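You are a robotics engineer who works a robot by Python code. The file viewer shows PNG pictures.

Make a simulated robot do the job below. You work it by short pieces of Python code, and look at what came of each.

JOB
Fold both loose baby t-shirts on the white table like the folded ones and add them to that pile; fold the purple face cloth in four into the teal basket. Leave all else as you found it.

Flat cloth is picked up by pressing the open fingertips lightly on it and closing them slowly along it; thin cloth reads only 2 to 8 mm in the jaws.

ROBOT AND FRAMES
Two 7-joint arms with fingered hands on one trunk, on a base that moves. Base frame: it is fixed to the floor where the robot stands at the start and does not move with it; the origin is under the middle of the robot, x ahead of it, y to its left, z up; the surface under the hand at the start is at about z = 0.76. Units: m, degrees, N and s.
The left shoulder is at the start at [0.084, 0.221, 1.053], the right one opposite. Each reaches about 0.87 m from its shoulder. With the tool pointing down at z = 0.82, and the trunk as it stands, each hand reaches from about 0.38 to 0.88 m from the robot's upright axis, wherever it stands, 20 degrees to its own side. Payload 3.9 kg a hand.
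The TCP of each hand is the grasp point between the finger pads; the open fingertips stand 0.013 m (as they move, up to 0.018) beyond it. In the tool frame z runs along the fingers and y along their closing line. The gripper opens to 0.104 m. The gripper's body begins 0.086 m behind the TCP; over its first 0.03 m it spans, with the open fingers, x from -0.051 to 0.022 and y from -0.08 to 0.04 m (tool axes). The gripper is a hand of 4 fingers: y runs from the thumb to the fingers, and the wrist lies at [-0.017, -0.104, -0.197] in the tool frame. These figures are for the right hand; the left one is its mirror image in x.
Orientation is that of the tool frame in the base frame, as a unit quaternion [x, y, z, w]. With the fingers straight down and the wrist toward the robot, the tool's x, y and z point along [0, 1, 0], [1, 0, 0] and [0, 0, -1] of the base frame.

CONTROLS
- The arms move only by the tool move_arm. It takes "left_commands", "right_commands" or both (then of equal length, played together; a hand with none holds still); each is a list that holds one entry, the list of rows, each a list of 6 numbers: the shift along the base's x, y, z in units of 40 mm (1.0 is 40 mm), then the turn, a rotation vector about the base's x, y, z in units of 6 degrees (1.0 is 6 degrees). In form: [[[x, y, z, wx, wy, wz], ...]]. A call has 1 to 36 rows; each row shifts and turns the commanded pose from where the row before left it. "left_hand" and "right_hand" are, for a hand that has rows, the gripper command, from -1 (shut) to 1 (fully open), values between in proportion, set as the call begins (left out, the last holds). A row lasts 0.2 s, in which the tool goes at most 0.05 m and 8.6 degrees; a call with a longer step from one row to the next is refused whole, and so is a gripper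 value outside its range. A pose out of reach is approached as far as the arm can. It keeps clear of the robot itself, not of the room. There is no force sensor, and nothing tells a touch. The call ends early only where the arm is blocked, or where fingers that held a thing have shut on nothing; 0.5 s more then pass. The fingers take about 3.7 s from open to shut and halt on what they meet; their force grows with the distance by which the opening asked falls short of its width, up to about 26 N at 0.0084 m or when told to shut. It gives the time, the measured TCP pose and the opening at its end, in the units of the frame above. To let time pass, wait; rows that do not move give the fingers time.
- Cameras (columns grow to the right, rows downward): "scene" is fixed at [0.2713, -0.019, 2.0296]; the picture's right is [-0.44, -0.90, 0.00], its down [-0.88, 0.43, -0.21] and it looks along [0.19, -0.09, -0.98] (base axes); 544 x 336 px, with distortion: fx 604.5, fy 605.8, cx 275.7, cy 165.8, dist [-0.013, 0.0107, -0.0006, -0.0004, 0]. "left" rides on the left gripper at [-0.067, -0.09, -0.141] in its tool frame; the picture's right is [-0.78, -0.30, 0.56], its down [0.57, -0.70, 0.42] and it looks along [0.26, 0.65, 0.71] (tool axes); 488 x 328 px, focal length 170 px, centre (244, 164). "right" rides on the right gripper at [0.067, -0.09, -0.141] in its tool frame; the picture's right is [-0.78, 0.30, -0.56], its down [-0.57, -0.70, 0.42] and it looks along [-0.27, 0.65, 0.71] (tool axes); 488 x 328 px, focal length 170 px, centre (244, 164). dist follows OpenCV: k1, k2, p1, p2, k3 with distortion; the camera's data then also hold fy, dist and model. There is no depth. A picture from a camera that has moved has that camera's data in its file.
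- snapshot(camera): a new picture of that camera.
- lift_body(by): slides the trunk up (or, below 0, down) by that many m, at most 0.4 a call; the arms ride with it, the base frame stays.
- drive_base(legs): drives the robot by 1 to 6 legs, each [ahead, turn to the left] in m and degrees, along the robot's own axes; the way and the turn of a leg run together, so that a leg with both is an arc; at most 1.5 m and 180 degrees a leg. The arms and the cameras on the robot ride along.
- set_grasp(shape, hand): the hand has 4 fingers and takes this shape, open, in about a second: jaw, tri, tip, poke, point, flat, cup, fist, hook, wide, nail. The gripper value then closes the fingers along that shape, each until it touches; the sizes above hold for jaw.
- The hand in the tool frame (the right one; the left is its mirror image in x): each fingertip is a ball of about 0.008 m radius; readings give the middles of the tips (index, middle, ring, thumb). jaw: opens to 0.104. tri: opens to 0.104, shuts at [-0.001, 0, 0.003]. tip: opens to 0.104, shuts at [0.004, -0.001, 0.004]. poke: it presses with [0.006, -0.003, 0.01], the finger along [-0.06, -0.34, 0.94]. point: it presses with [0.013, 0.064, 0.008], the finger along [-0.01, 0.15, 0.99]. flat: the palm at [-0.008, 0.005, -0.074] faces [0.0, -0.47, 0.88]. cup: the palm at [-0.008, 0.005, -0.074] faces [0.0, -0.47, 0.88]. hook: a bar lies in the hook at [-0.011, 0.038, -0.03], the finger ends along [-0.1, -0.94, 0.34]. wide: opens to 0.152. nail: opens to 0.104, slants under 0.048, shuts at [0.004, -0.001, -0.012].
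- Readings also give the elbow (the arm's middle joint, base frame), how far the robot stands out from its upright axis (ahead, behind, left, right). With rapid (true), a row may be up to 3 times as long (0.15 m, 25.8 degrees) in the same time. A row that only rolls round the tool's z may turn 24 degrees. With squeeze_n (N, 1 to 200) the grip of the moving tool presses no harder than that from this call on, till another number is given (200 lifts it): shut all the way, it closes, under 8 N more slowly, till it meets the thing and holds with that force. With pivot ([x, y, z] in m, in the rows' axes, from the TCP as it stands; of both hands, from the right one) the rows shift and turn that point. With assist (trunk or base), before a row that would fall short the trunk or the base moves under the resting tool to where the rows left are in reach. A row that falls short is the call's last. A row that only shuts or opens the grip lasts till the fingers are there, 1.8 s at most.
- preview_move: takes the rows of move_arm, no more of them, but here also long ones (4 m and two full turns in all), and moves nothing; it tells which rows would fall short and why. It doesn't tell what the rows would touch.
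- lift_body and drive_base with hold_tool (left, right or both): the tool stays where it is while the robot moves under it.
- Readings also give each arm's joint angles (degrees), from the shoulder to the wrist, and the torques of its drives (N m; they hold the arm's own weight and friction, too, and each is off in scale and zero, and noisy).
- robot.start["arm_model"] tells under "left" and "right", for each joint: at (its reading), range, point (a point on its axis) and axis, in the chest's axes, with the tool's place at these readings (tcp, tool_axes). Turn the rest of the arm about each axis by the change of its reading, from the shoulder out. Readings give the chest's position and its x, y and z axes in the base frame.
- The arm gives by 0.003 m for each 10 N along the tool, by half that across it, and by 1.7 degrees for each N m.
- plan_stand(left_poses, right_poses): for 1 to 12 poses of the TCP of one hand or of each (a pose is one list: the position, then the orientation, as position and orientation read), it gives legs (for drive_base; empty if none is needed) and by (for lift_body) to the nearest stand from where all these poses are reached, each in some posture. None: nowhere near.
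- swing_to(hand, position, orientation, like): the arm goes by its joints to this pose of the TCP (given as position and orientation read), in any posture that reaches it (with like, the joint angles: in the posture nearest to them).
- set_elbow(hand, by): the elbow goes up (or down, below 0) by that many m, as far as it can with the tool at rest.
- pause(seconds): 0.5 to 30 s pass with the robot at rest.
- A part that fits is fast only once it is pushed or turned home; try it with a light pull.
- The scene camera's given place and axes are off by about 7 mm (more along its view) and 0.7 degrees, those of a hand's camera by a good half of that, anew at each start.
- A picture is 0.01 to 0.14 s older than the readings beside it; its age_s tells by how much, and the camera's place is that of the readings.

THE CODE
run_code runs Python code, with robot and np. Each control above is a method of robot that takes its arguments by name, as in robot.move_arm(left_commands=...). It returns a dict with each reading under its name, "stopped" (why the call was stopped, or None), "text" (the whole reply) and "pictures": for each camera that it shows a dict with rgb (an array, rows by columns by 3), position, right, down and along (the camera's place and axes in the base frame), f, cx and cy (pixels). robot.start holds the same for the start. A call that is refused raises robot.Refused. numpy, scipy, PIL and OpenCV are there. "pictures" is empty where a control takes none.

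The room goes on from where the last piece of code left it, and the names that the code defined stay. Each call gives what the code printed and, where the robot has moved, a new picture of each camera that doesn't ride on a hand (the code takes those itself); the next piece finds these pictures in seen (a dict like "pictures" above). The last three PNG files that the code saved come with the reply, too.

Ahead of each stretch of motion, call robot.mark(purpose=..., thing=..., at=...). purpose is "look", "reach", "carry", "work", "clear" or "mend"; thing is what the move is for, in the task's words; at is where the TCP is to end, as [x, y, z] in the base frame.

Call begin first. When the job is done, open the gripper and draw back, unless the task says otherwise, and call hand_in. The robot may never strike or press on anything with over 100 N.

Request:
begin()

```text
The code runs in /workdir/runs/start0.
time_s: 0.0
left_position: [0.4946, 0.1329, 0.9443]
left_orientation: [0.705, 0.709, 0.001, -0.001]
left_opening: 0.1037
left_shape: jaw
left_fingertips: [[-0.0118, 0.0594, 0.0026], [0.0111, 0.0602, 0.0044], [0.0347, 0.0603, -0.0001], [0.0003, -0.0606, 0.0013]]
left_joint angles: [44.3, 54.2, -29.3, 138.5, 48.6, -106.6, 67.0]
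left_joint torques: [12.12, 5.17, 6.39, 0.21, -1.19, 0.29, -0.08]
left_elbow: [0.2701, 0.4221, 0.9549]
right_position: [0.4964, -0.2085, 0.9534]
right_orientation: [0.706, 0.708, -0.004, -0.001]
right_opening: 0.1037
right_shape: jaw
right_fingertips: [[0.0116, 0.0596, 0.0027], [-0.0105, 0.0597, 0.0041], [-0.0359, 0.059, -0.0001], [0.0002, -0.0595, 0.0011]]
right_joint angles: [31.9, 55.7, -11.9, 138.4, 51.3, -106.3, 53.4]
right_joint torques: [12.19, 6.03, 9.7, 1.68, -1.59, 0.66, 0.01]
right_elbow: [0.227, -0.443, 0.9308]
trunk travel left (down, up): [-0.5, 0.44]
robot x, y, heading: [-0.0033, -0.0007, -0.0]
stands out: [0.58, 0.24, 0.5, 0.52]
chest position: [0.0001, -0.0001, 1.0475]
chest axes: [[1.0, 0.0, -0.0002], [0.0, 1.0, 0.0], [0.0002, 0.0, 1.0]]
at 0 s; pictures: scene
```

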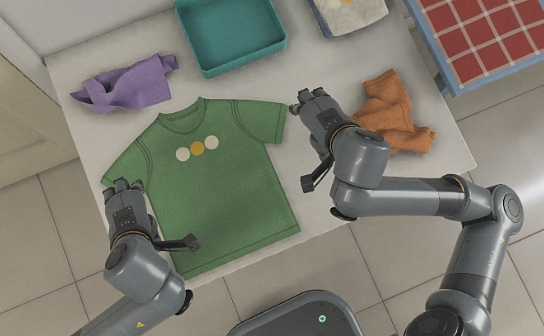

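```python
import numpy as np, cv2
from PIL import Image
print(robot.start.keys())
print(robot.start['arm_model'])
P={}
for c in ['scene','left','right']:
    r=robot.snapshot(camera=c)
    p=r['pictures'][c]; P[c]=p
    print(c,{k:v for k,v in p.items() if k!='rgb'})
    im=Image.fromarray(p['rgb']); im=im.resize((im.width*3,im.height*3),Image.LANCZOS); im.save(f'{c}.png')
```

```text
dict_keys(['stopped', 'text', 'time_s', 'left_position', 'left_orientation', 'left_opening', 'left_shape', 'left_fingertips', 'left_joint angles', 'left_joint torques', 'left_elbow', 'right_position', 'right_orientation', 'right_opening', 'right_shape', 'right_fingertips', 'right_joint angles', 'right_joint torques', 'right_elbow', 'trunk travel left (down, up)', 'robot x, y, heading', 'stands out', 'chest position', 'chest axes', 'pictures', 'arm_model'])
{'left': {'at': [44.29, 54.19, -29.32, 138.52, 48.65, -106.56, 67.04], 'range': [[-66.0, 170.0], [-23.0, 147.0], [-147.0, 147.0], [2.0, 144.0], [-164.0, 164.0], [-115.0, 115.0], [-172.0, 172.0]], 'point': [[0.0698, 0.1536, 0.0001], [0.0842, 0.2213, 0.0057], [0.1326, 0.2859, -0.0263], [0.2702, 0.4218, -0.0929], [0.3141, 0.3293, -0.0451], [0.3898, 0.1489, 0.0936], [0.4229, 0.1491, 0.0497]], 'axis': [[0.0, -0.9553, -0.2955], [0.7157, -0.2063, 0.6672], [-0.5577, -0.7439, 0.3682], [0.016, -0.4532, -0.8913], [-0.1319, 0.8827, -0.4512], [-0.7335, -0.393, -0.5546], [-0.6016, -0.0045, 0.7988]], 'slides': [False, False, False, False, False, False, False], 'tcp': [0.4943, 0.133, -0.103], 'tool_axes': [[-0.0053, 1.0, 0.0016], [1.0, 0.0053, -0.0003], [-0.0003, 0.0016, -1.0]]}, 'right': {'at': [31.91, 55.74, -11.94, 138.37, 51.33, -106.34, 53.45], 'range': [[-66.0, 170.0], [-23.0, 147.0], [-147.0, 147.0], [2.0, 144.0], [-164.0, 164.0], [-115.0, 115.0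], [-172.0, 172.0]], 'point': [[0.0698, -0.1535, 0.0001], [0.0807, -0.2221, 0.0031], [0.1166, -0.2908, -0.036], [0.227, -0.4428, -0.1169], [0.2866, -0.3679, -0.0567], [0.3932, -0.2248, 0.1035], [0.426, -0.2248, 0.0594]], 'axis': [[0.0, -0.9553, 0.2955], [-0.8488, -0.1562, -0.5052], [0.4135, -0.7915, -0.45], [-0.1468, -0.5457, 0.825], [0.2878, 0.7744, 0.5635], [0.6472, -0.591, 0.4816], [0.5964, -0.0009, -0.8027]], 'slides': [False, False, False, False, False, False, False], 'tcp': [0.4962, -0.2084, -0.0938], 'tool_axes': [[-0.004, 1.0, -0.0041], [1.0, 0.004, -0.0067], [-0.0067, -0.0042, -1.0]]}}
scene {'position': array([ 0.2713, -0.019 ,  2.0296]), 'right': array([-0.4379, -0.899 ,  0.    ]), 'down': array([-0.8795,  0.4284, -0.2072]), 'along': array([ 0.1863, -0.0908, -0.9783]), 'f': 604.5, 'cx': 275.7, 'cy': 165.8, 'fy': 605.8, 'dist': array([-0.013 ,  0.0107, -0.0006, -0.0004,  0.    ]), 'model': 'radial', 'age_s': 0.076}
left {'position': array([0.405 , 0.0653, 1.0852]), 'right': array([-0.292 , -0.7772, -0.5574]), 'down': array([-0.7047,  0.5688, -0.424 ]), 'along': array([ 0.6466,  0.269 , -0.7139]), 'f': 169.8, 'cx': 244.0, 'cy': 164.0, 'age_s': 0.042}
right {'position': array([ 0.4066, -0.1408,  1.0951]), 'right': array([ 0.3035, -0.7715,  0.5592]), 'down': array([-0.7017, -0.578 , -0.4167]), 'along': array([ 0.6446, -0.2659, -0.7168]), 'f': 169.8, 'cx': 244.0, 'cy': 164.0, 'age_s': 0.03}
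at 0 s; pictures: scene.png, left.png, right.png
```

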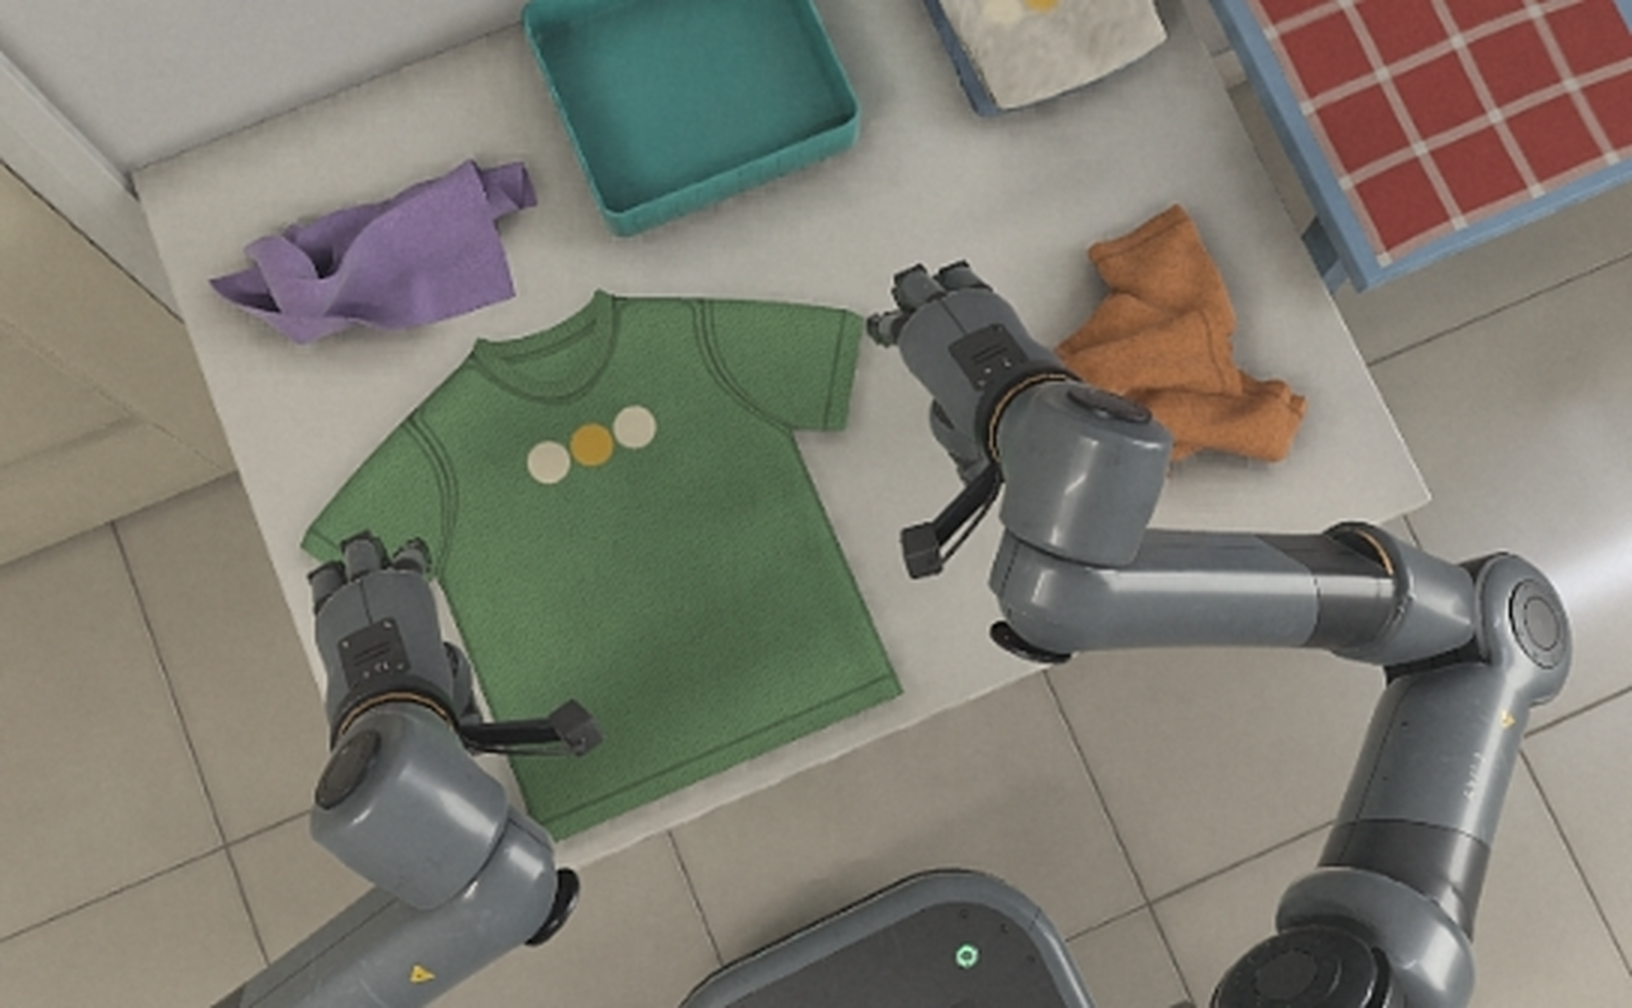

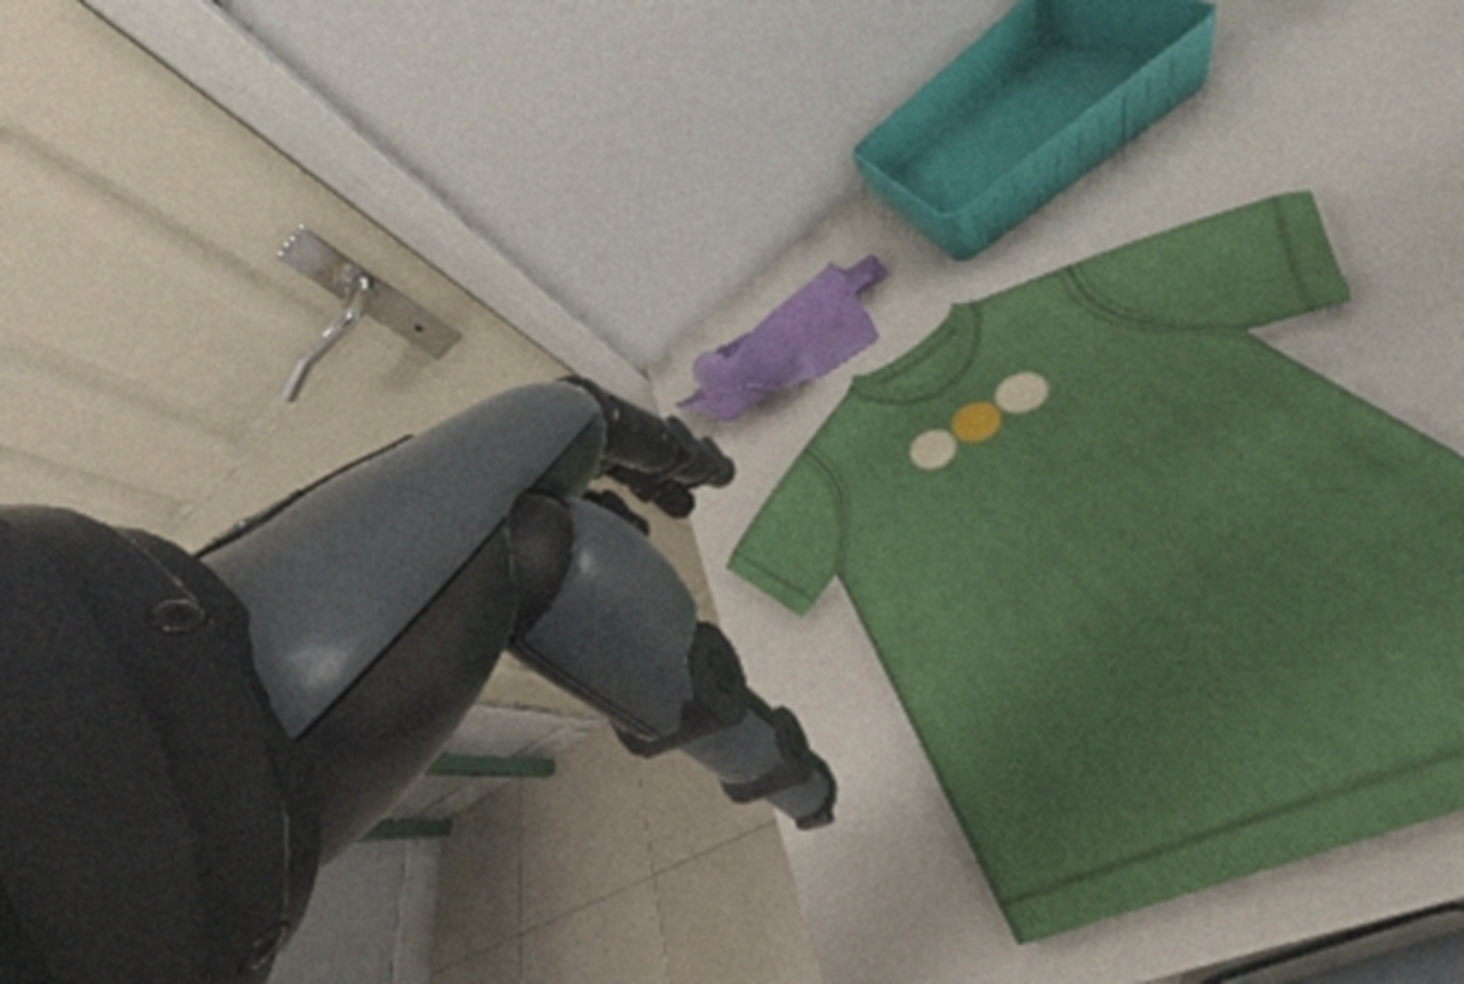

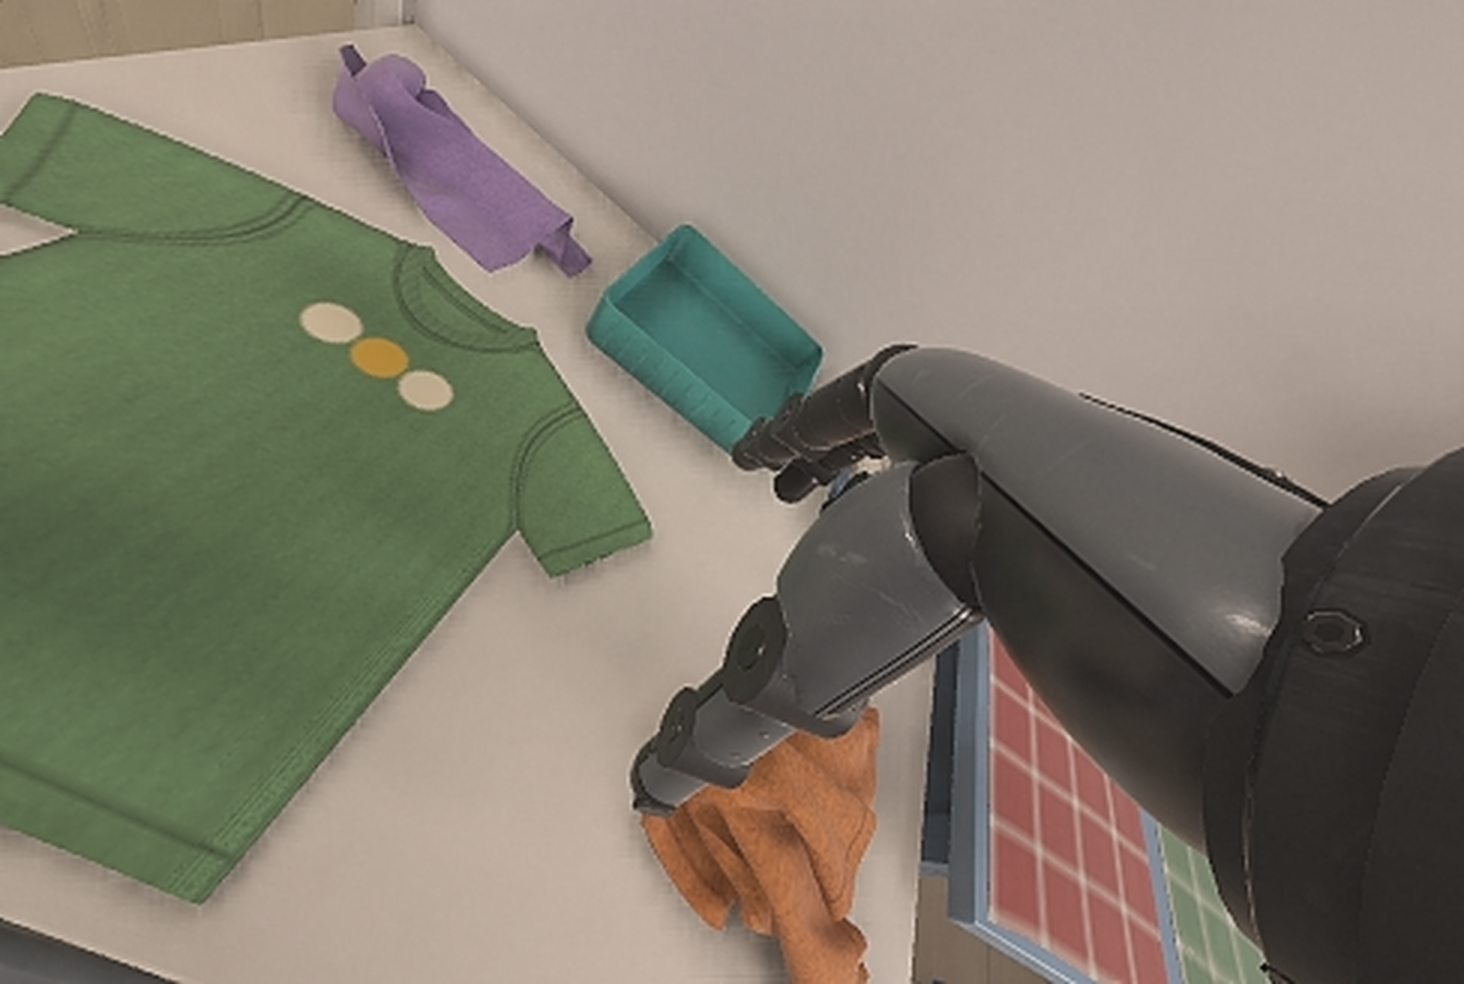

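```python
from scipy.spatial.transform import Rotation as Rot
from PIL import ImageDraw
def proj(p,X):
    X=np.asarray(X,float); d=X-p['position']
    x=d@p['right']; y=d@p['down']; z=d@p['along']
    z=np.where(z<1e-3,np.nan,z)
    x=x/z;y=y/z
    if 'dist' in p:
        k1,k2,p1,p2,k3=p['dist']; r2=x*x+y*y; f=1+k1*r2+k2*r2**2+k3*r2**3
        x,y=x*f+2*p1*x*y+p2*(r2+2*x*x), y*f+p1*(r2+2*y*y)+2*p2*x*y
    return np.stack([p['f']*x+p['cx'],p.get('fy',p['f'])*y+p['cy']],-1)
def ray(p,u,v):
    x=(u-p['cx'])/p['f']; y=(v-p['cy'])/p.get('fy',p['f'])
    if 'dist' in p:
        K=np.array([[p['f'],0,p['cx']],[0,p['fy'],p['cy']],[0,0,1]])
        x,y=cv2.undistortPoints(np.array([[[u,v]]],float),K,np.array(p['dist']))[0,0]
    d=x*p['right']+y*p['down']+p['along']; return d/np.linalg.norm(d)
def bp(p,u,v,z=0.76):
    d=ray(p,u,v); t=(z-p['position'][2])/d[2]; return p['position']+t*d
def tri(obs):
    A=np.zeros((3,3));b=np.zeros(3)
    for p,u,v in obs:
        d=ray(p,u,v);M=np.eye(3)-np.outer(d,d);A+=M;b+=M@p['position']
    X=np.linalg.solve(A,b)
    return X,[np.round(proj(p,X)-[u,v],1) for p,u,v in obs]
def ortho(p,name=None,xr=(0.25,1.0),yr=(-0.7,0.45),z=0.76,s=1300,grid=0.05,pts=None):
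    H=int((xr[1]-xr[0])*s);W=int((yr[1]-yr[0])*s)
    xs=xr[1]-np.arange(H)/s; ys=yr[1]-np.arange(W)/s
    X=np.stack(np.broadcast_arrays(xs[:,None],ys[None,:],z),-1)
    uv=np.nan_to_num(proj(p,X),nan=-10).astype(np.float32)
    im=cv2.remap(p['rgb'],uv[...,0],uv[...,1],cv2.INTER_CUBIC)
    im=Image.fromarray(im); d=ImageDraw.Draw(im,'RGBA')
    if grid:
        for x in np.arange(np.ceil(xr[0]/grid-1e-6)*grid,xr[1],grid):
            r=(xr[1]-x)*s; d.line([(0,r),(W,r)],fill=(255,255,0,60)); d.text((2,r-11),f'{x:.2f}',fill=(255,0,0,255))
        for y in np.arange(np.ceil(yr[0]/grid-1e-6)*grid,yr[1],grid):
            c=(yr[1]-y)*s; d.line([(c,0),(c,H)],fill=(255,255,0,60)); d.text((c+2,2),f'{y:.2f}',fill=(255,0,0,255))
    if pts is not None:
        for q in pts:
            r=(xr[1]-q[0])*s;c=(yr[1]-q[1])*s; d.ellipse([c-4,r-4,c+4,r+4],outline=(255,0,0,255))
    if name: im.save(name)
    return im
for c in P: ortho(P[c],f'o_{c}.png')
S,L,Rr=P['scene'],P['left'],P['right']
for nm,o in {'yellow':[(S,591/3,444/3),(L,976/3,421/3),(Rr,380/3,357/3)],
 'rsleeve_top':[(S,862/3,314/3),(L,1311/3,191/3),(Rr,652/3,538/3)],
 'rsleeve_bot':[(S,846/3,429/3),(L,1350/3,298/3),(Rr,553/3,577/3)],
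 'lsleeve_top':[(S,301/3,545/3),(L,727/3,566/3),(Rr,38/3,93/3)],
 'hemR':[(S,903/3,692/3),(Rr,203/3,904/3)],
 'hemL':[(S,555/3,842/3),(L,1021/3,943/3)],
 'tablecorner':[(S,130/3,175/3),(L,648/3,370/3),(Rr,415/3,25/3)],
 'basket_nl':[(S,612/3,214/3),(L,950/3,214/3),(Rr,608/3,292/3)],
 }.items():
    o=[(p,u-1/3,v-1/3) for p,u,v in o]
    print(nm,tri(o),[np.round(bp(p,u,v)[:2],3) for p,u,v in o])
```

```text
yellow (array([0.6211625 , 0.00097648, 0.75774848]), [array([-0.1,  1.6]), array([-0.3,  0.1]), array([ 2.2, -0.3])]) [array([ 0.624, -0.001]), array([0.62 , 0.001]), array([0.616, 0.002])]
rsleeve_top (array([ 0.62583582, -0.2204657 ,  0.75388401]), [array([0.4, 0.6]), array([-0.5,  0.9]), array([ 0.8, -0.7])]) [array([ 0.626, -0.219]), array([ 0.623, -0.217]), array([ 0.619, -0.218])]
rsleeve_bot (array([ 0.55315899, -0.17114248,  0.75849794]), [array([0.2, 0.1]), array([0.7, 0.8]), array([ 0.6, -0.9])]) [array([ 0.553, -0.171]), array([ 0.554, -0.171]), array([ 0.55 , -0.171])]
lsleeve_top (array([0.64006804, 0.21836515, 0.75919453]), [array([0.2, 3.5]), array([-0.3, -0.6]), array([5.4, 0.5])]) [array([0.647, 0.216]), array([0.637, 0.218]), array([0.634, 0.22 ])]
hemR (array([ 0.36265253, -0.12448939,  0.78128156]), [array([1.6, 0.1]), array([-1.2, -2.6])]) [array([ 0.366, -0.123]), array([ 0.358, -0.126])]
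hemL (array([0.3756478 , 0.13388537, 0.79433625]), [array([-0.1, -0. ]), array([0.2, 0. ])]) [array([0.378, 0.138]), array([0.372, 0.142])]
tablecorner (array([0.96110031, 0.23030502, 0.75294063]), [array([-1.8,  2.7]), array([ 0.4, -0.6]), array([1.8, 0.7])]) [array([0.961, 0.223]), array([0.948, 0.229]), array([0.946, 0.226])]
basket_nl (array([ 0.75677552, -0.08058015,  0.80844119]), [array([-1.6,  0.8]), array([ 0.3, -1. ]), array([0.6, 1.1])]) [array([ 0.776, -0.087]), array([ 0.816, -0.104]), array([ 0.818, -0.067])]
at 0 s; pictures: o_scene.png, o_left.png, o_right.png
```

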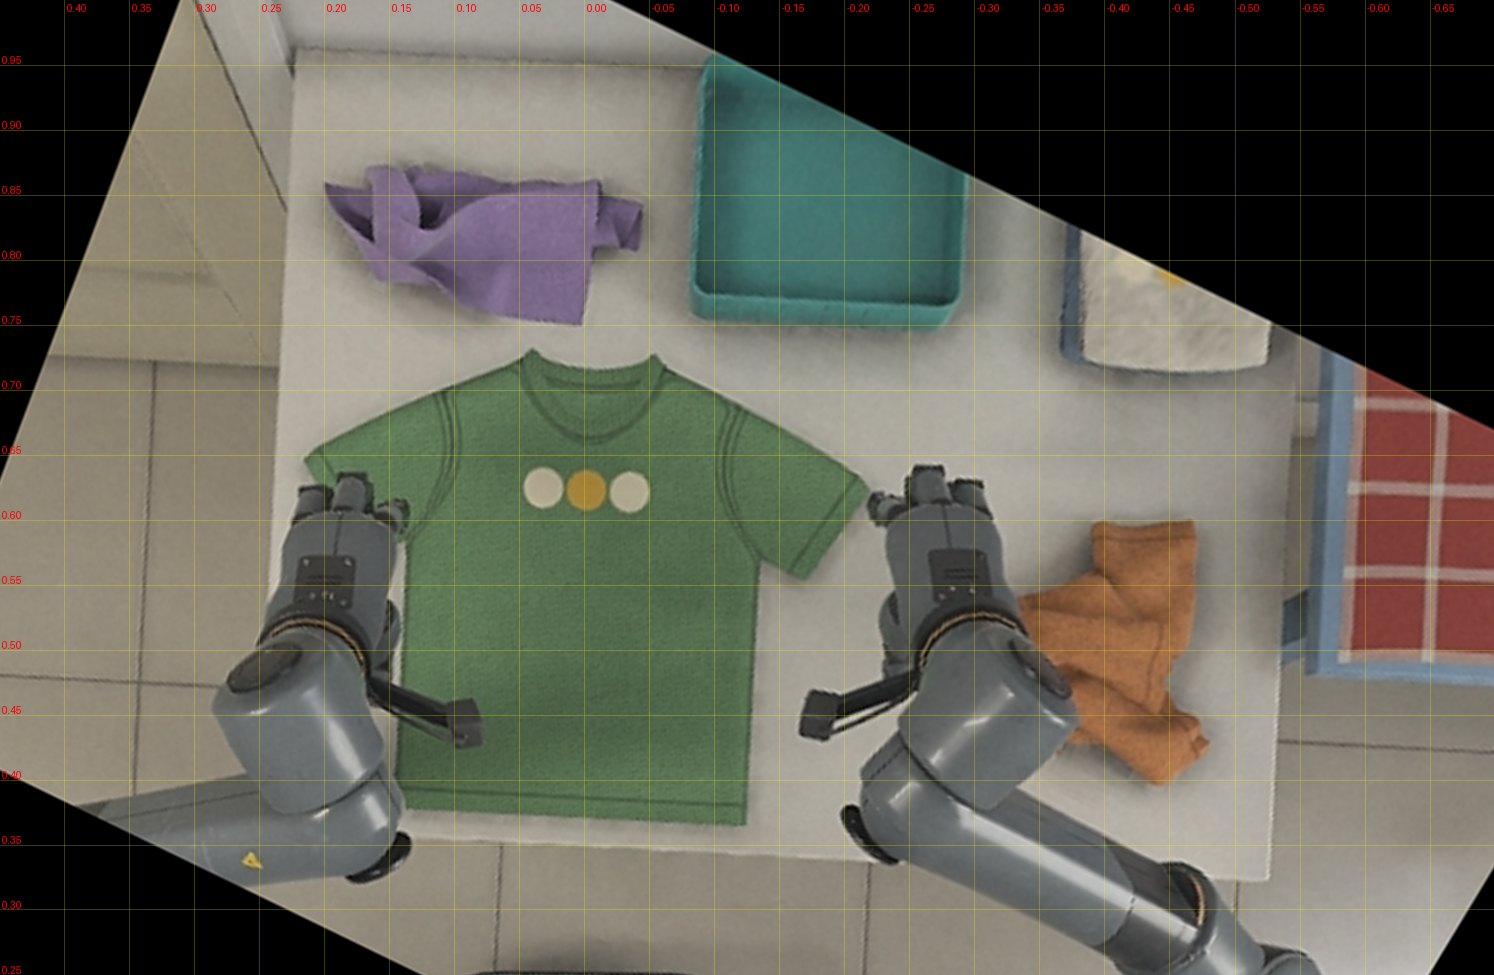

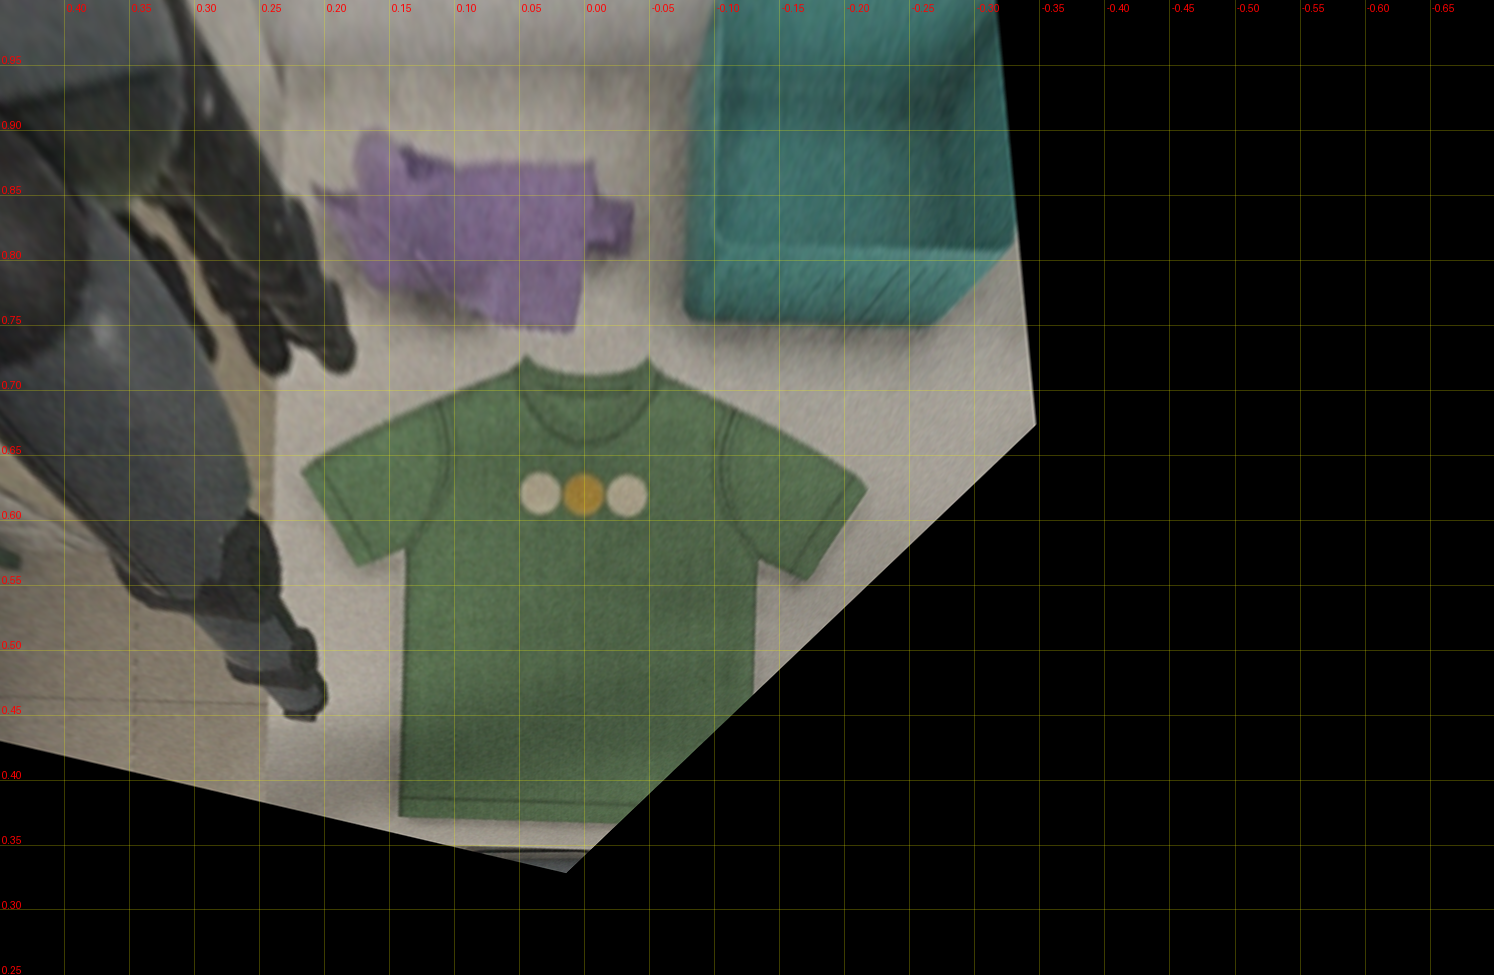

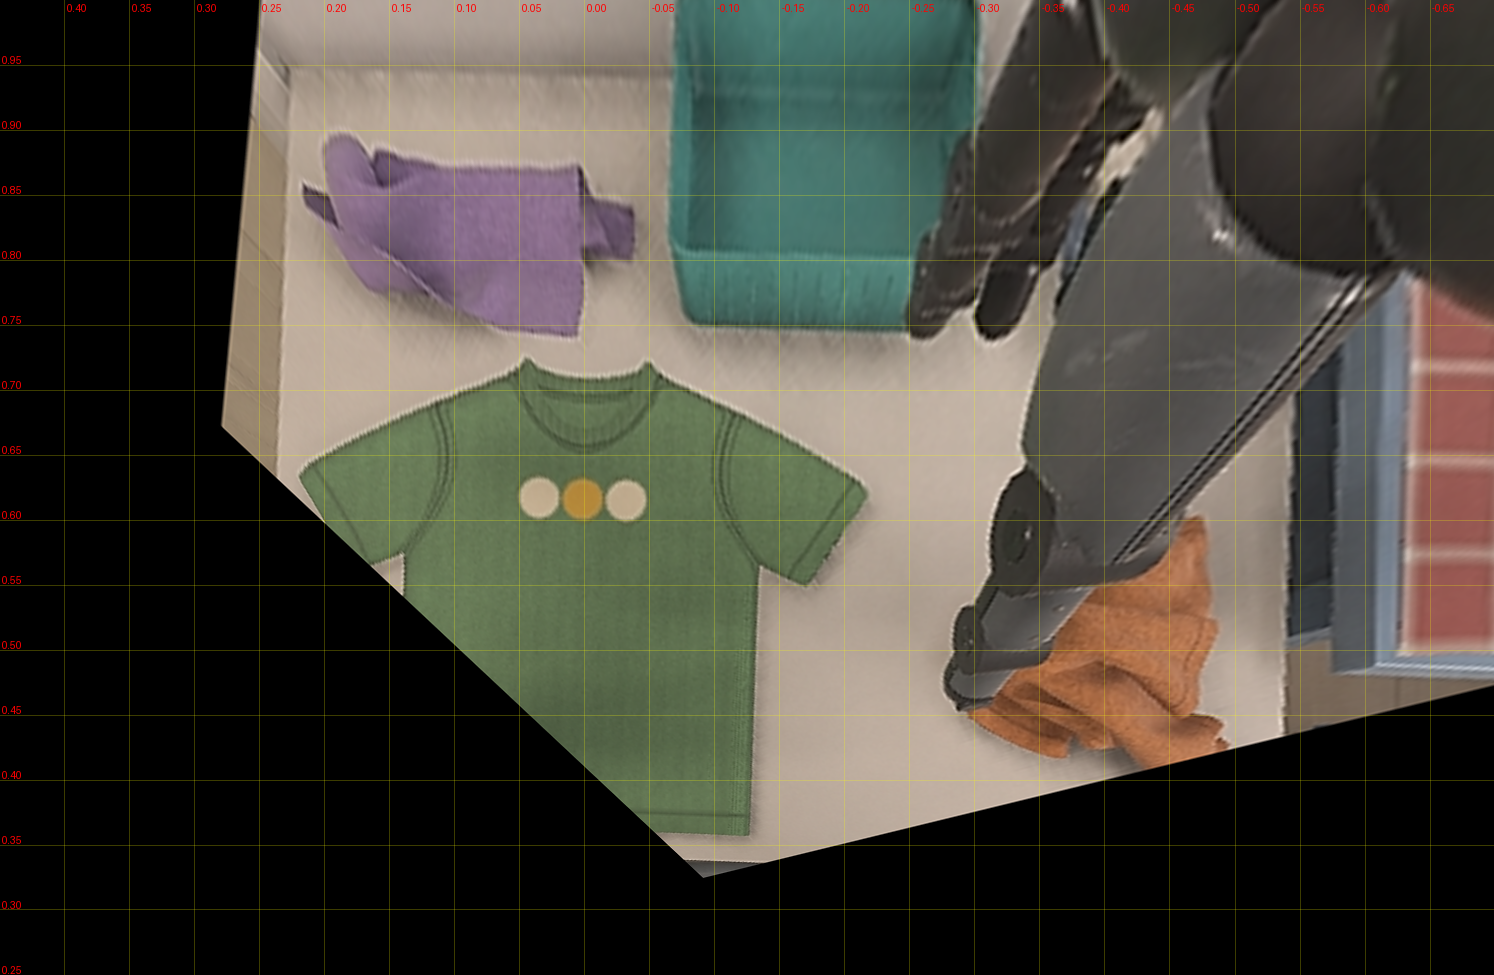

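```python
R0=Rot.from_matrix(np.array([[0,1,0],[1,0,0],[0,0,-1.]]).T)
def ori(yaw=0,pitch=0,roll=0):
    # pitch>0: fingertips lean forward (away from wrist side); roll about hand's forward axis
    return Rot.from_euler('z',yaw,degrees=True)*Rot.from_euler('x',roll,degrees=True)*Rot.from_euler('y',-pitch,degrees=True)*R0
last=robot.start
cmd={h:[np.array(last[h+'_position'],float),Rot.from_quat(last[h+'_orientation'])] for h in('left','right')}
def sync(h=None):
    for k in ([h] if h else ['left','right']):
        cmd[k]=[np.array(last[k+'_position'],float),Rot.from_quat(last[k+'_orientation'])]
def rows_from(h,poses):
    p,R=cmd[h]; out=[]
    for q,Q in poses:
        out.append([float(v) for v in np.r_[(np.asarray(q)-p)/0.04,np.degrees((Q*R.inv()).as_rotvec())/6]]); p,R=np.asarray(q,float),Q
    return out
def show(r=None,hands=('left','right')):
    r=r or last
    print('t',r['time_s'],'stopped',r['stopped'])
    for h in hands:
        e=np.array(r[h+'_position'])-cmd[h][0]; a=np.degrees((Rot.from_quat(r[h+'_orientation'])*cmd[h][1].inv()).as_rotvec())
        print(' ',h,np.round(r[h+'_position'],4),'err mm',np.round(e*1000,1),'deg',np.round(a,1),'open',r[h+'_opening'],'q',r[h+'_joint angles'],'tq',r[h+'_joint torques'],'elb',r[h+'_elbow'])
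def play(L=None,R=None,lh=None,rh=None,verbose=True,**kw):
    global last
    n=len(L if L is not None else R)
    for i in range(0,n,36):
        a=dict(kw)
        if L is not None:
            a['left_commands']=[rows_from('left',L[i:i+36])]
            if lh is not None:a['left_hand']=float(lh)
        if R is not None:
            a['right_commands']=[rows_from('right',R[i:i+36])]
            if rh is not None:a['right_hand']=float(rh)
        last=robot.move_arm(**a)
        if L is not None: cmd['left']=[np.array(L[i:i+36][-1][0],float),L[i:i+36][-1][1]]
        if R is not None: cmd['right']=[np.array(R[i:i+36][-1][0],float),R[i:i+36][-1][1]]
        if last['stopped']:
            print('STOPPED',last['stopped']); print(last['text'][:600]); show(); sync(); return False
    if verbose: show(hands=[h for h,x in(('left',L),('right',R)) if x is not None])
    return True
from scipy.interpolate import PchipInterpolator
def path(h,wps,n,ease=True,start=None):
    # wps: list of (pos,Rot); smooth curve through them in n rows
    p0,R_0=start or cmd[h]
    Ps=[np.array(p0)]+[np.array(w[0],float) for w in wps]; Rs=[R_0]+[w[1] for w in wps]
    d=[max(np.linalg.norm(Ps[i+1]-Ps[i]),(Rs[i+1]*Rs[i].inv()).magnitude()*0.3,1e-4) for i in range(len(wps))]
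    t=np.r_[0,np.cumsum(d)];t/=t[-1]
    V=np.array([(r*R_0.inv()).as_rotvec() for r in Rs])
    fp=PchipInterpolator(t,np.array(Ps));fr=PchipInterpolator(t,V)
    s=np.arange(1,n+1)/n
    if ease: s=0.5*s+0.5*(3*s**2-2*s**3)
    return [(fp(x),Rot.from_rotvec(fr(x))*R_0) for x in s]
def nrows(h,wps,v=0.035,w=6.5):
    for n in range(1,200):
        r=np.array(rows_from(h,path(h,wps,n)))
        if np.linalg.norm(r[:,:3],axis=1).max()*0.04<=v and np.linalg.norm(r[:,3:],axis=1).max()*6<=w and n>=len(wps): return n
def go(L=None,R=None,lh=None,rh=None,v=0.04,w=7.5,nmin=1,**kw):
    n=max([nmin]+[nrows(h,x,v,w) for h,x in(('left',L),('right',R)) if x is not None])
    return play(path('left',L,n) if L is not None else None,path('right',R,n) if R is not None else None,lh,rh,**kw)
def prev(L=None,R=None):
    a={}
    if L is not None:a['left_commands']=[rows_from('left',L)]
    if R is not None:a['right_commands']=[rows_from('right',R)]
    r=robot.preview_move(**a); print(r['text']); return r
def G(op): return float(np.clip(op/0.104*2-1,-1,1))
def snap(c,name=None,k=3):
    p=robot.snapshot(camera=c)['pictures'][c]; P[c]=p
    if name:
        im=Image.fromarray(p['rgb']); im.resize((im.width*k,im.height*k),Image.LANCZOS).save(name)
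    return p
def snapavg(c,n=6):
    ps=[robot.snapshot(camera=c)['pictures'][c] for i in range(n)]
    p=dict(ps[-1]); p['rgb']=np.mean([q['rgb'] for q in ps],0).round().astype(np.uint8); P[c]=p; return p
def crop(p,box,name,k=6):
    im=Image.fromarray(p['rgb']).crop(box); im.resize((im.width*k,im.height*k),Image.LANCZOS).save(name)
S0=snapavg('scene')
crop(S0,(290,0,460,170),'z1.png',6)
crop(S0,(55,35,195,130),'z2.png',9)
prev(R=[((0.66,-0.36,0.93),ori(-45))])
```

```text
every row is in reach
right fingertips at the last pose, as now bent (base frame): [[0.71, -0.393, 0.927], [0.695, -0.41, 0.926], [0.677, -0.426, 0.93], [0.618, -0.318, 0.929]]
at 0 s; pictures: scene, z1.png, z2.png
```

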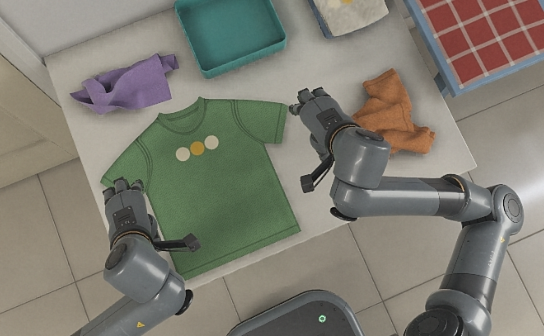

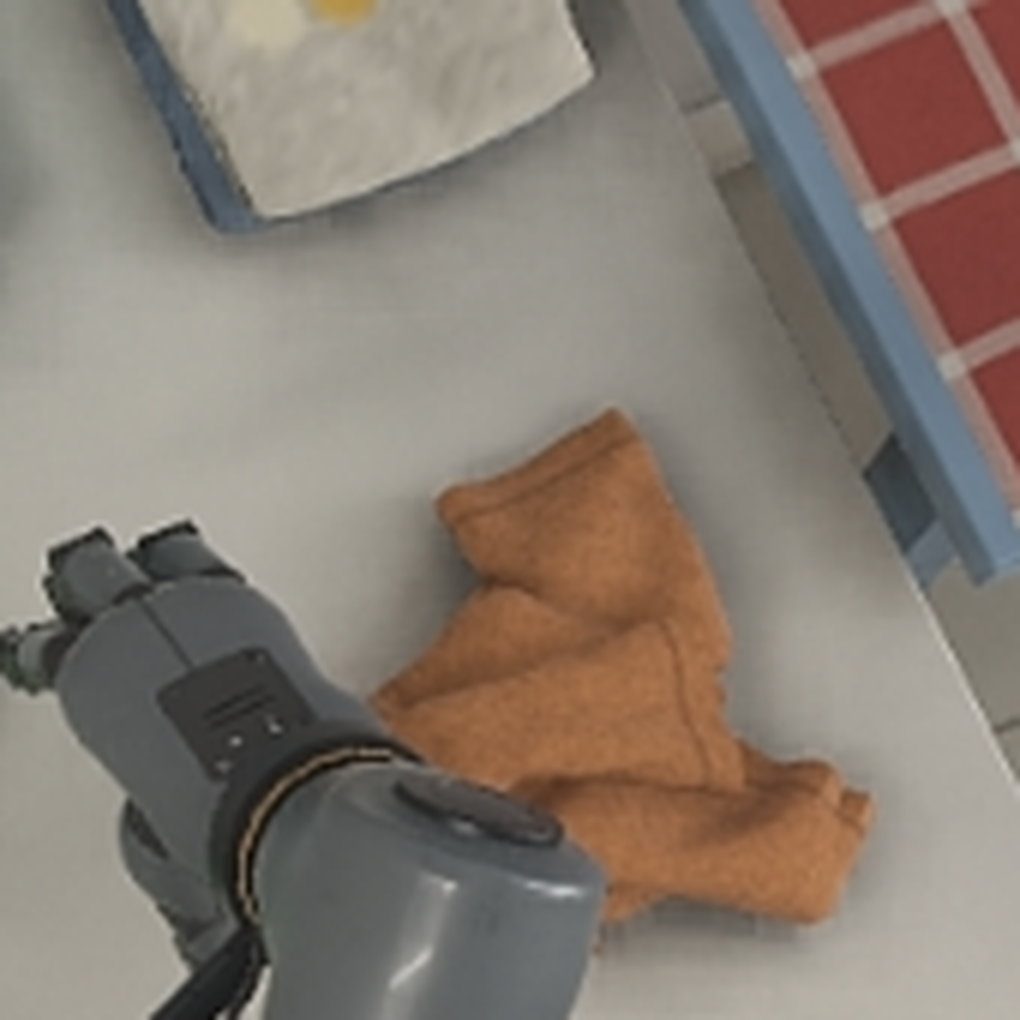

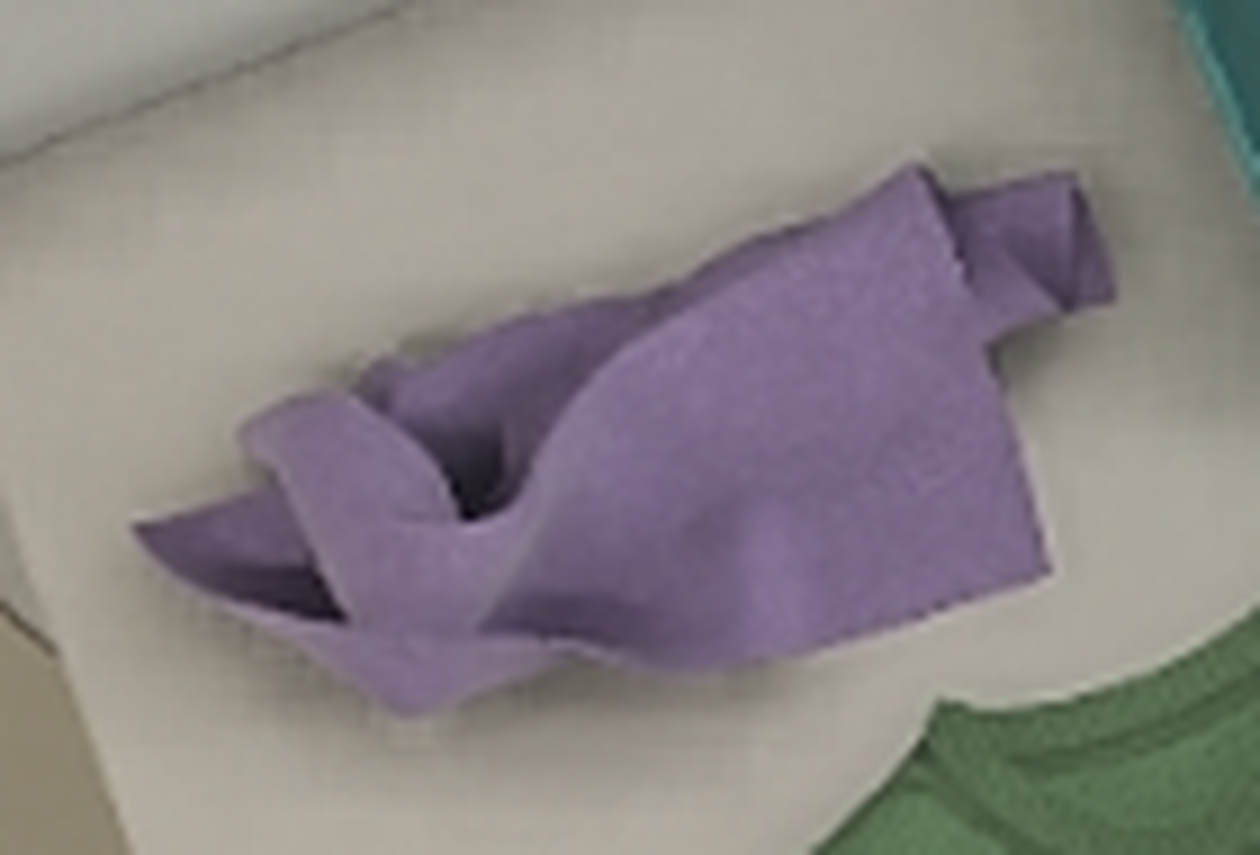

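```python
tgt=((0.63,-0.36,0.93),ori(-55))
r=prev(R=[tgt])
if 'every row is in reach' in r['text']:
    robot.mark(purpose='look',thing='pile of folded t-shirts',at=list(tgt[0]))
    go(R=[tgt])
    Rp=snapavg('right'); crop(Rp,(0,0,488,328),'r.png',3)
    ortho(Rp,'o_r.png',xr=(0.6,1.0),yr=(-0.65,-0.2),z=0.79,s=2400)
```

```text
every row is in reach
right fingertips at the last pose, as now bent (base frame): [[0.674, -0.401, 0.927], [0.655, -0.415, 0.926], [0.635, -0.428, 0.93], [0.596, -0.311, 0.929]]
t 2.5 stopped None
  right [ 0.6304 -0.3601  0.9296] err mm [ 0.4 -0.1 -0.4] deg [0.  0.3 0. ] open 0.1037 q [49.5, 60.0, -32.4, 100.4, 38.9, -108.5, 83.8] tq [17.43, 7.72, 11.93, 2.28, -2.03, 0.32, -0.02] elb [0.2722, -0.4348, 0.99]
at 2 s; pictures: scene, r.png, o_r.png
```

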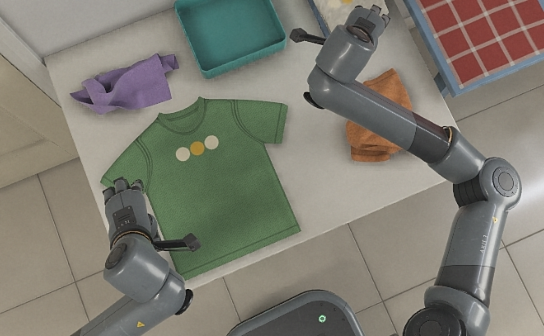

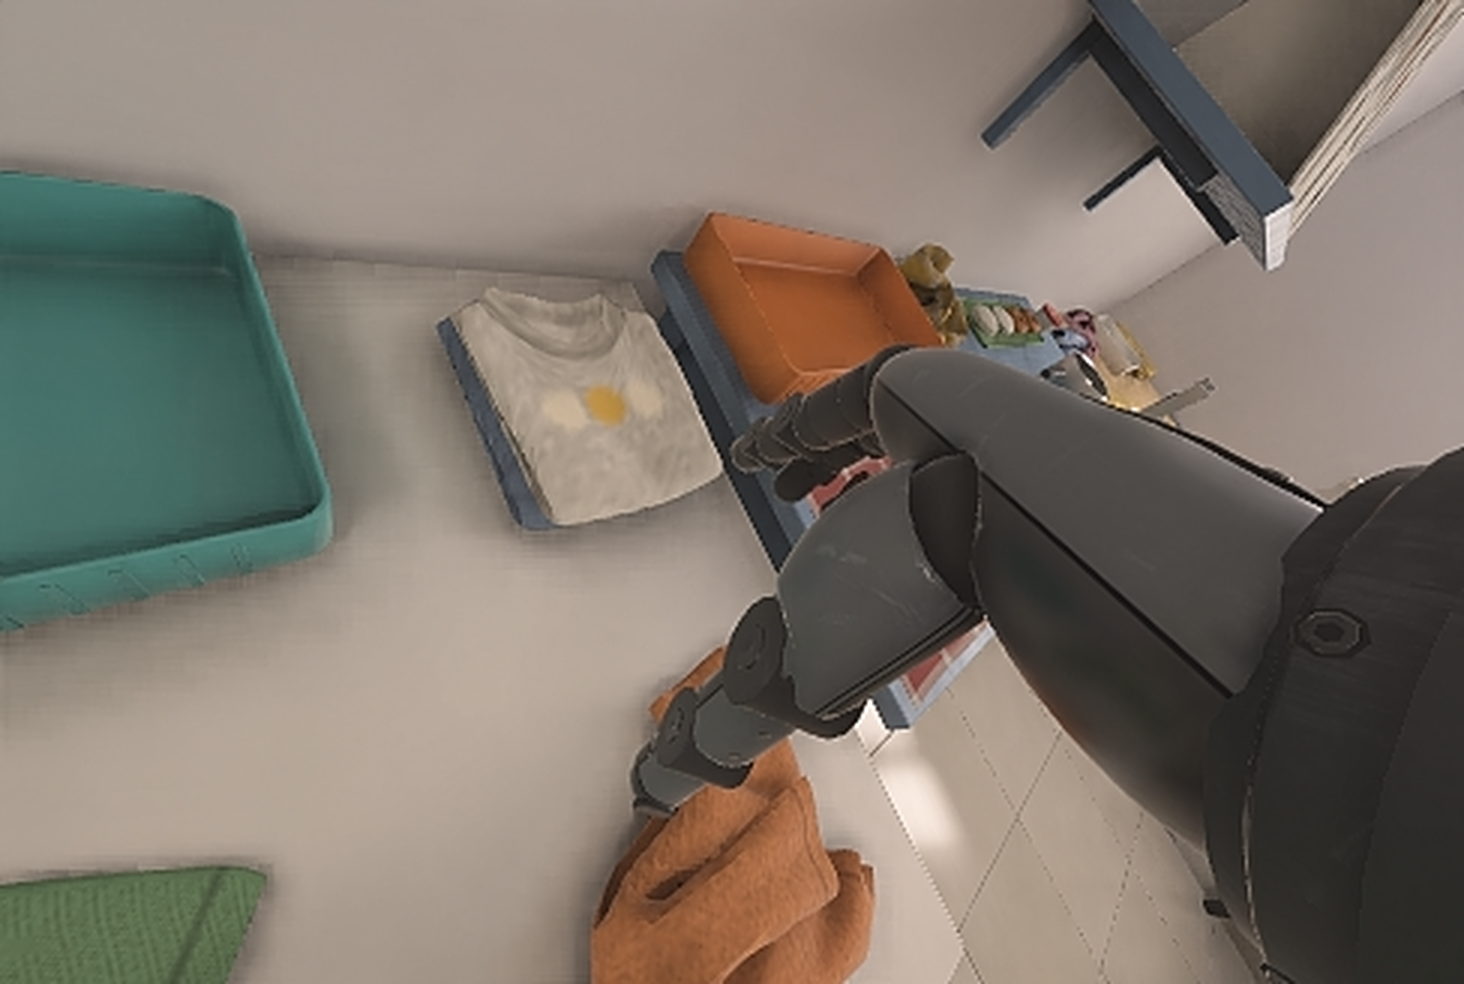

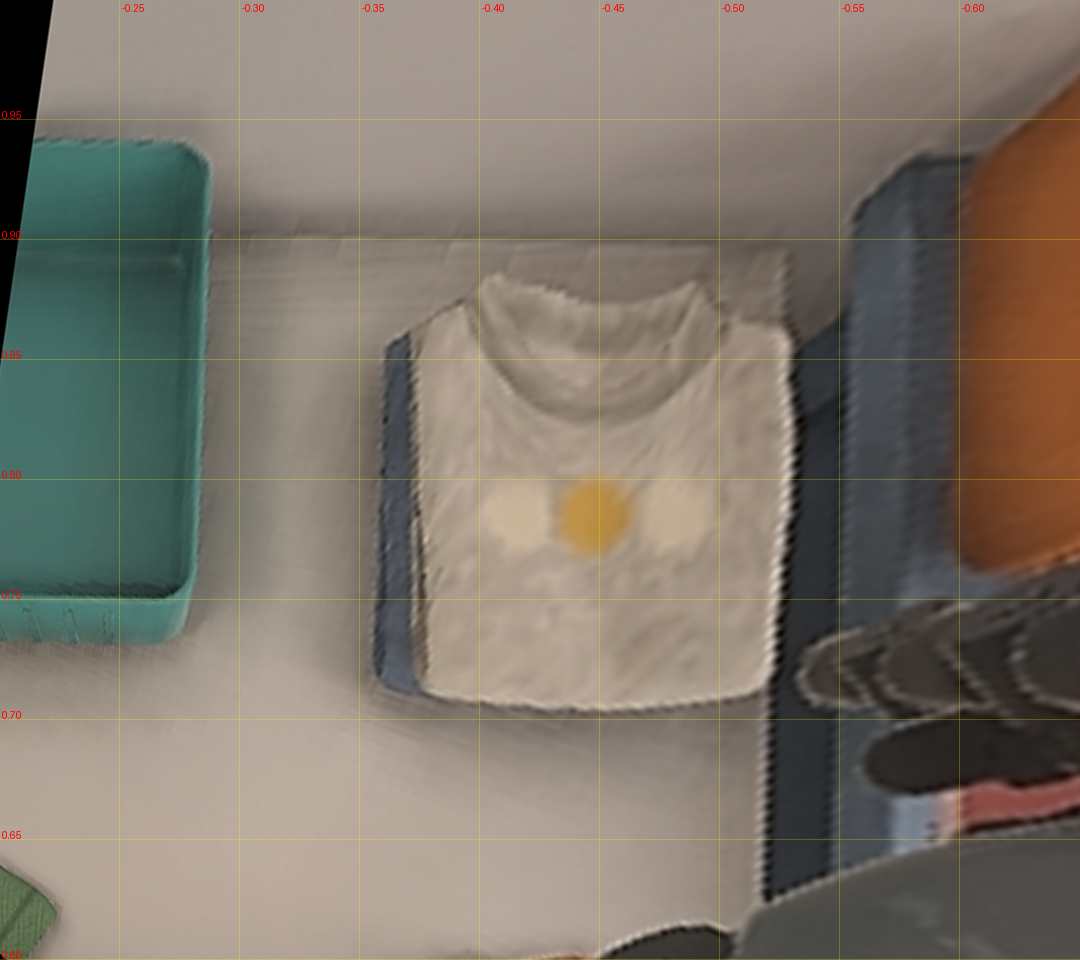

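```python
Rlook=Rp
crop(Rp,(130,80,260,190),'z1.png',9)
f=lambda p,u,v,k=3,o=(0,0):(p,(u+0.5)/k-0.5+o[0],(v+0.5)/k-0.5+o[1])
print('pile yellow',tri([f(Rp,605,405),f(S0,343,-3,6,(290,0))]))
print('pile nl',tri([f(Rp,556,523),f(S0,260,216,6,(290,0))]))
print('pile nr',tri([f(Rp,722,470),f(S0,594,75,6,(290,0))]))
print('blue nl',tri([f(Rp,524,528),f(S0,218,230,6,(290,0))]))
print('basket nr top',tri([f(Rp,325,508),f(S0,855,112)]))
print('side table corner',tri([f(Rp,905,727),f(S0,1365,290)]))
for u,v in [(985,140),(1090,25),(1088,205),(1160,155),(1275,265)]:
    d=ray(Rp,u/3,v/3); t=(0.93-Rp['position'][0])/d[0]; print(u,v,np.round(d,2),np.round(Rp['position']+t*d,2))
S1=snapavg('scene')
ortho(S1,'o_s.png',xr=(0.3,0.7),yr=(-0.6,-0.2),s=2400)
```

```text
pile yellow (array([ 0.77528653, -0.43714848,  0.80348595]), [array([0.6, 1. ]), array([-0.7, -0.8])])
pile nl (array([ 0.70914834, -0.37059172,  0.80435565]), [array([ 0. , -0.2]), array([0. , 0.1])])
pile nr (array([ 0.70951729, -0.50856059,  0.79847385]), [array([0.1, 0.9]), array([-0.2, -1. ])])
blue nl (array([ 0.71488238, -0.35740287,  0.79354338]), [array([ 0. , -0.2]), array([0. , 0.1])])
basket nr top (array([ 0.75925415, -0.27916221,  0.78101026]), [array([ 0. , -1.5]), array([0.2, 1. ])])
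side table corner (array([ 0.47778574, -0.5476571 ,  0.79756193]), [array([-0.6,  2.2]), array([ 0.9, -2.1])])
985 140 [ 0.4  -0.91 -0.11] [ 0.93 -0.92  0.99]
1090 25 [ 0.41 -0.91  0.04] [ 0.93 -0.9   1.1 ]
1088 205 [ 0.24 -0.97 -0.06] [ 0.93 -1.45  0.99]
1160 155 [ 0.23 -0.97  0.02] [ 0.93 -1.49  1.1 ]
1275 265 [ 0.03 -1.    0.05] [ 0.93 -9.77  1.51]
at 2 s; pictures: z1.png, o_s.png
```

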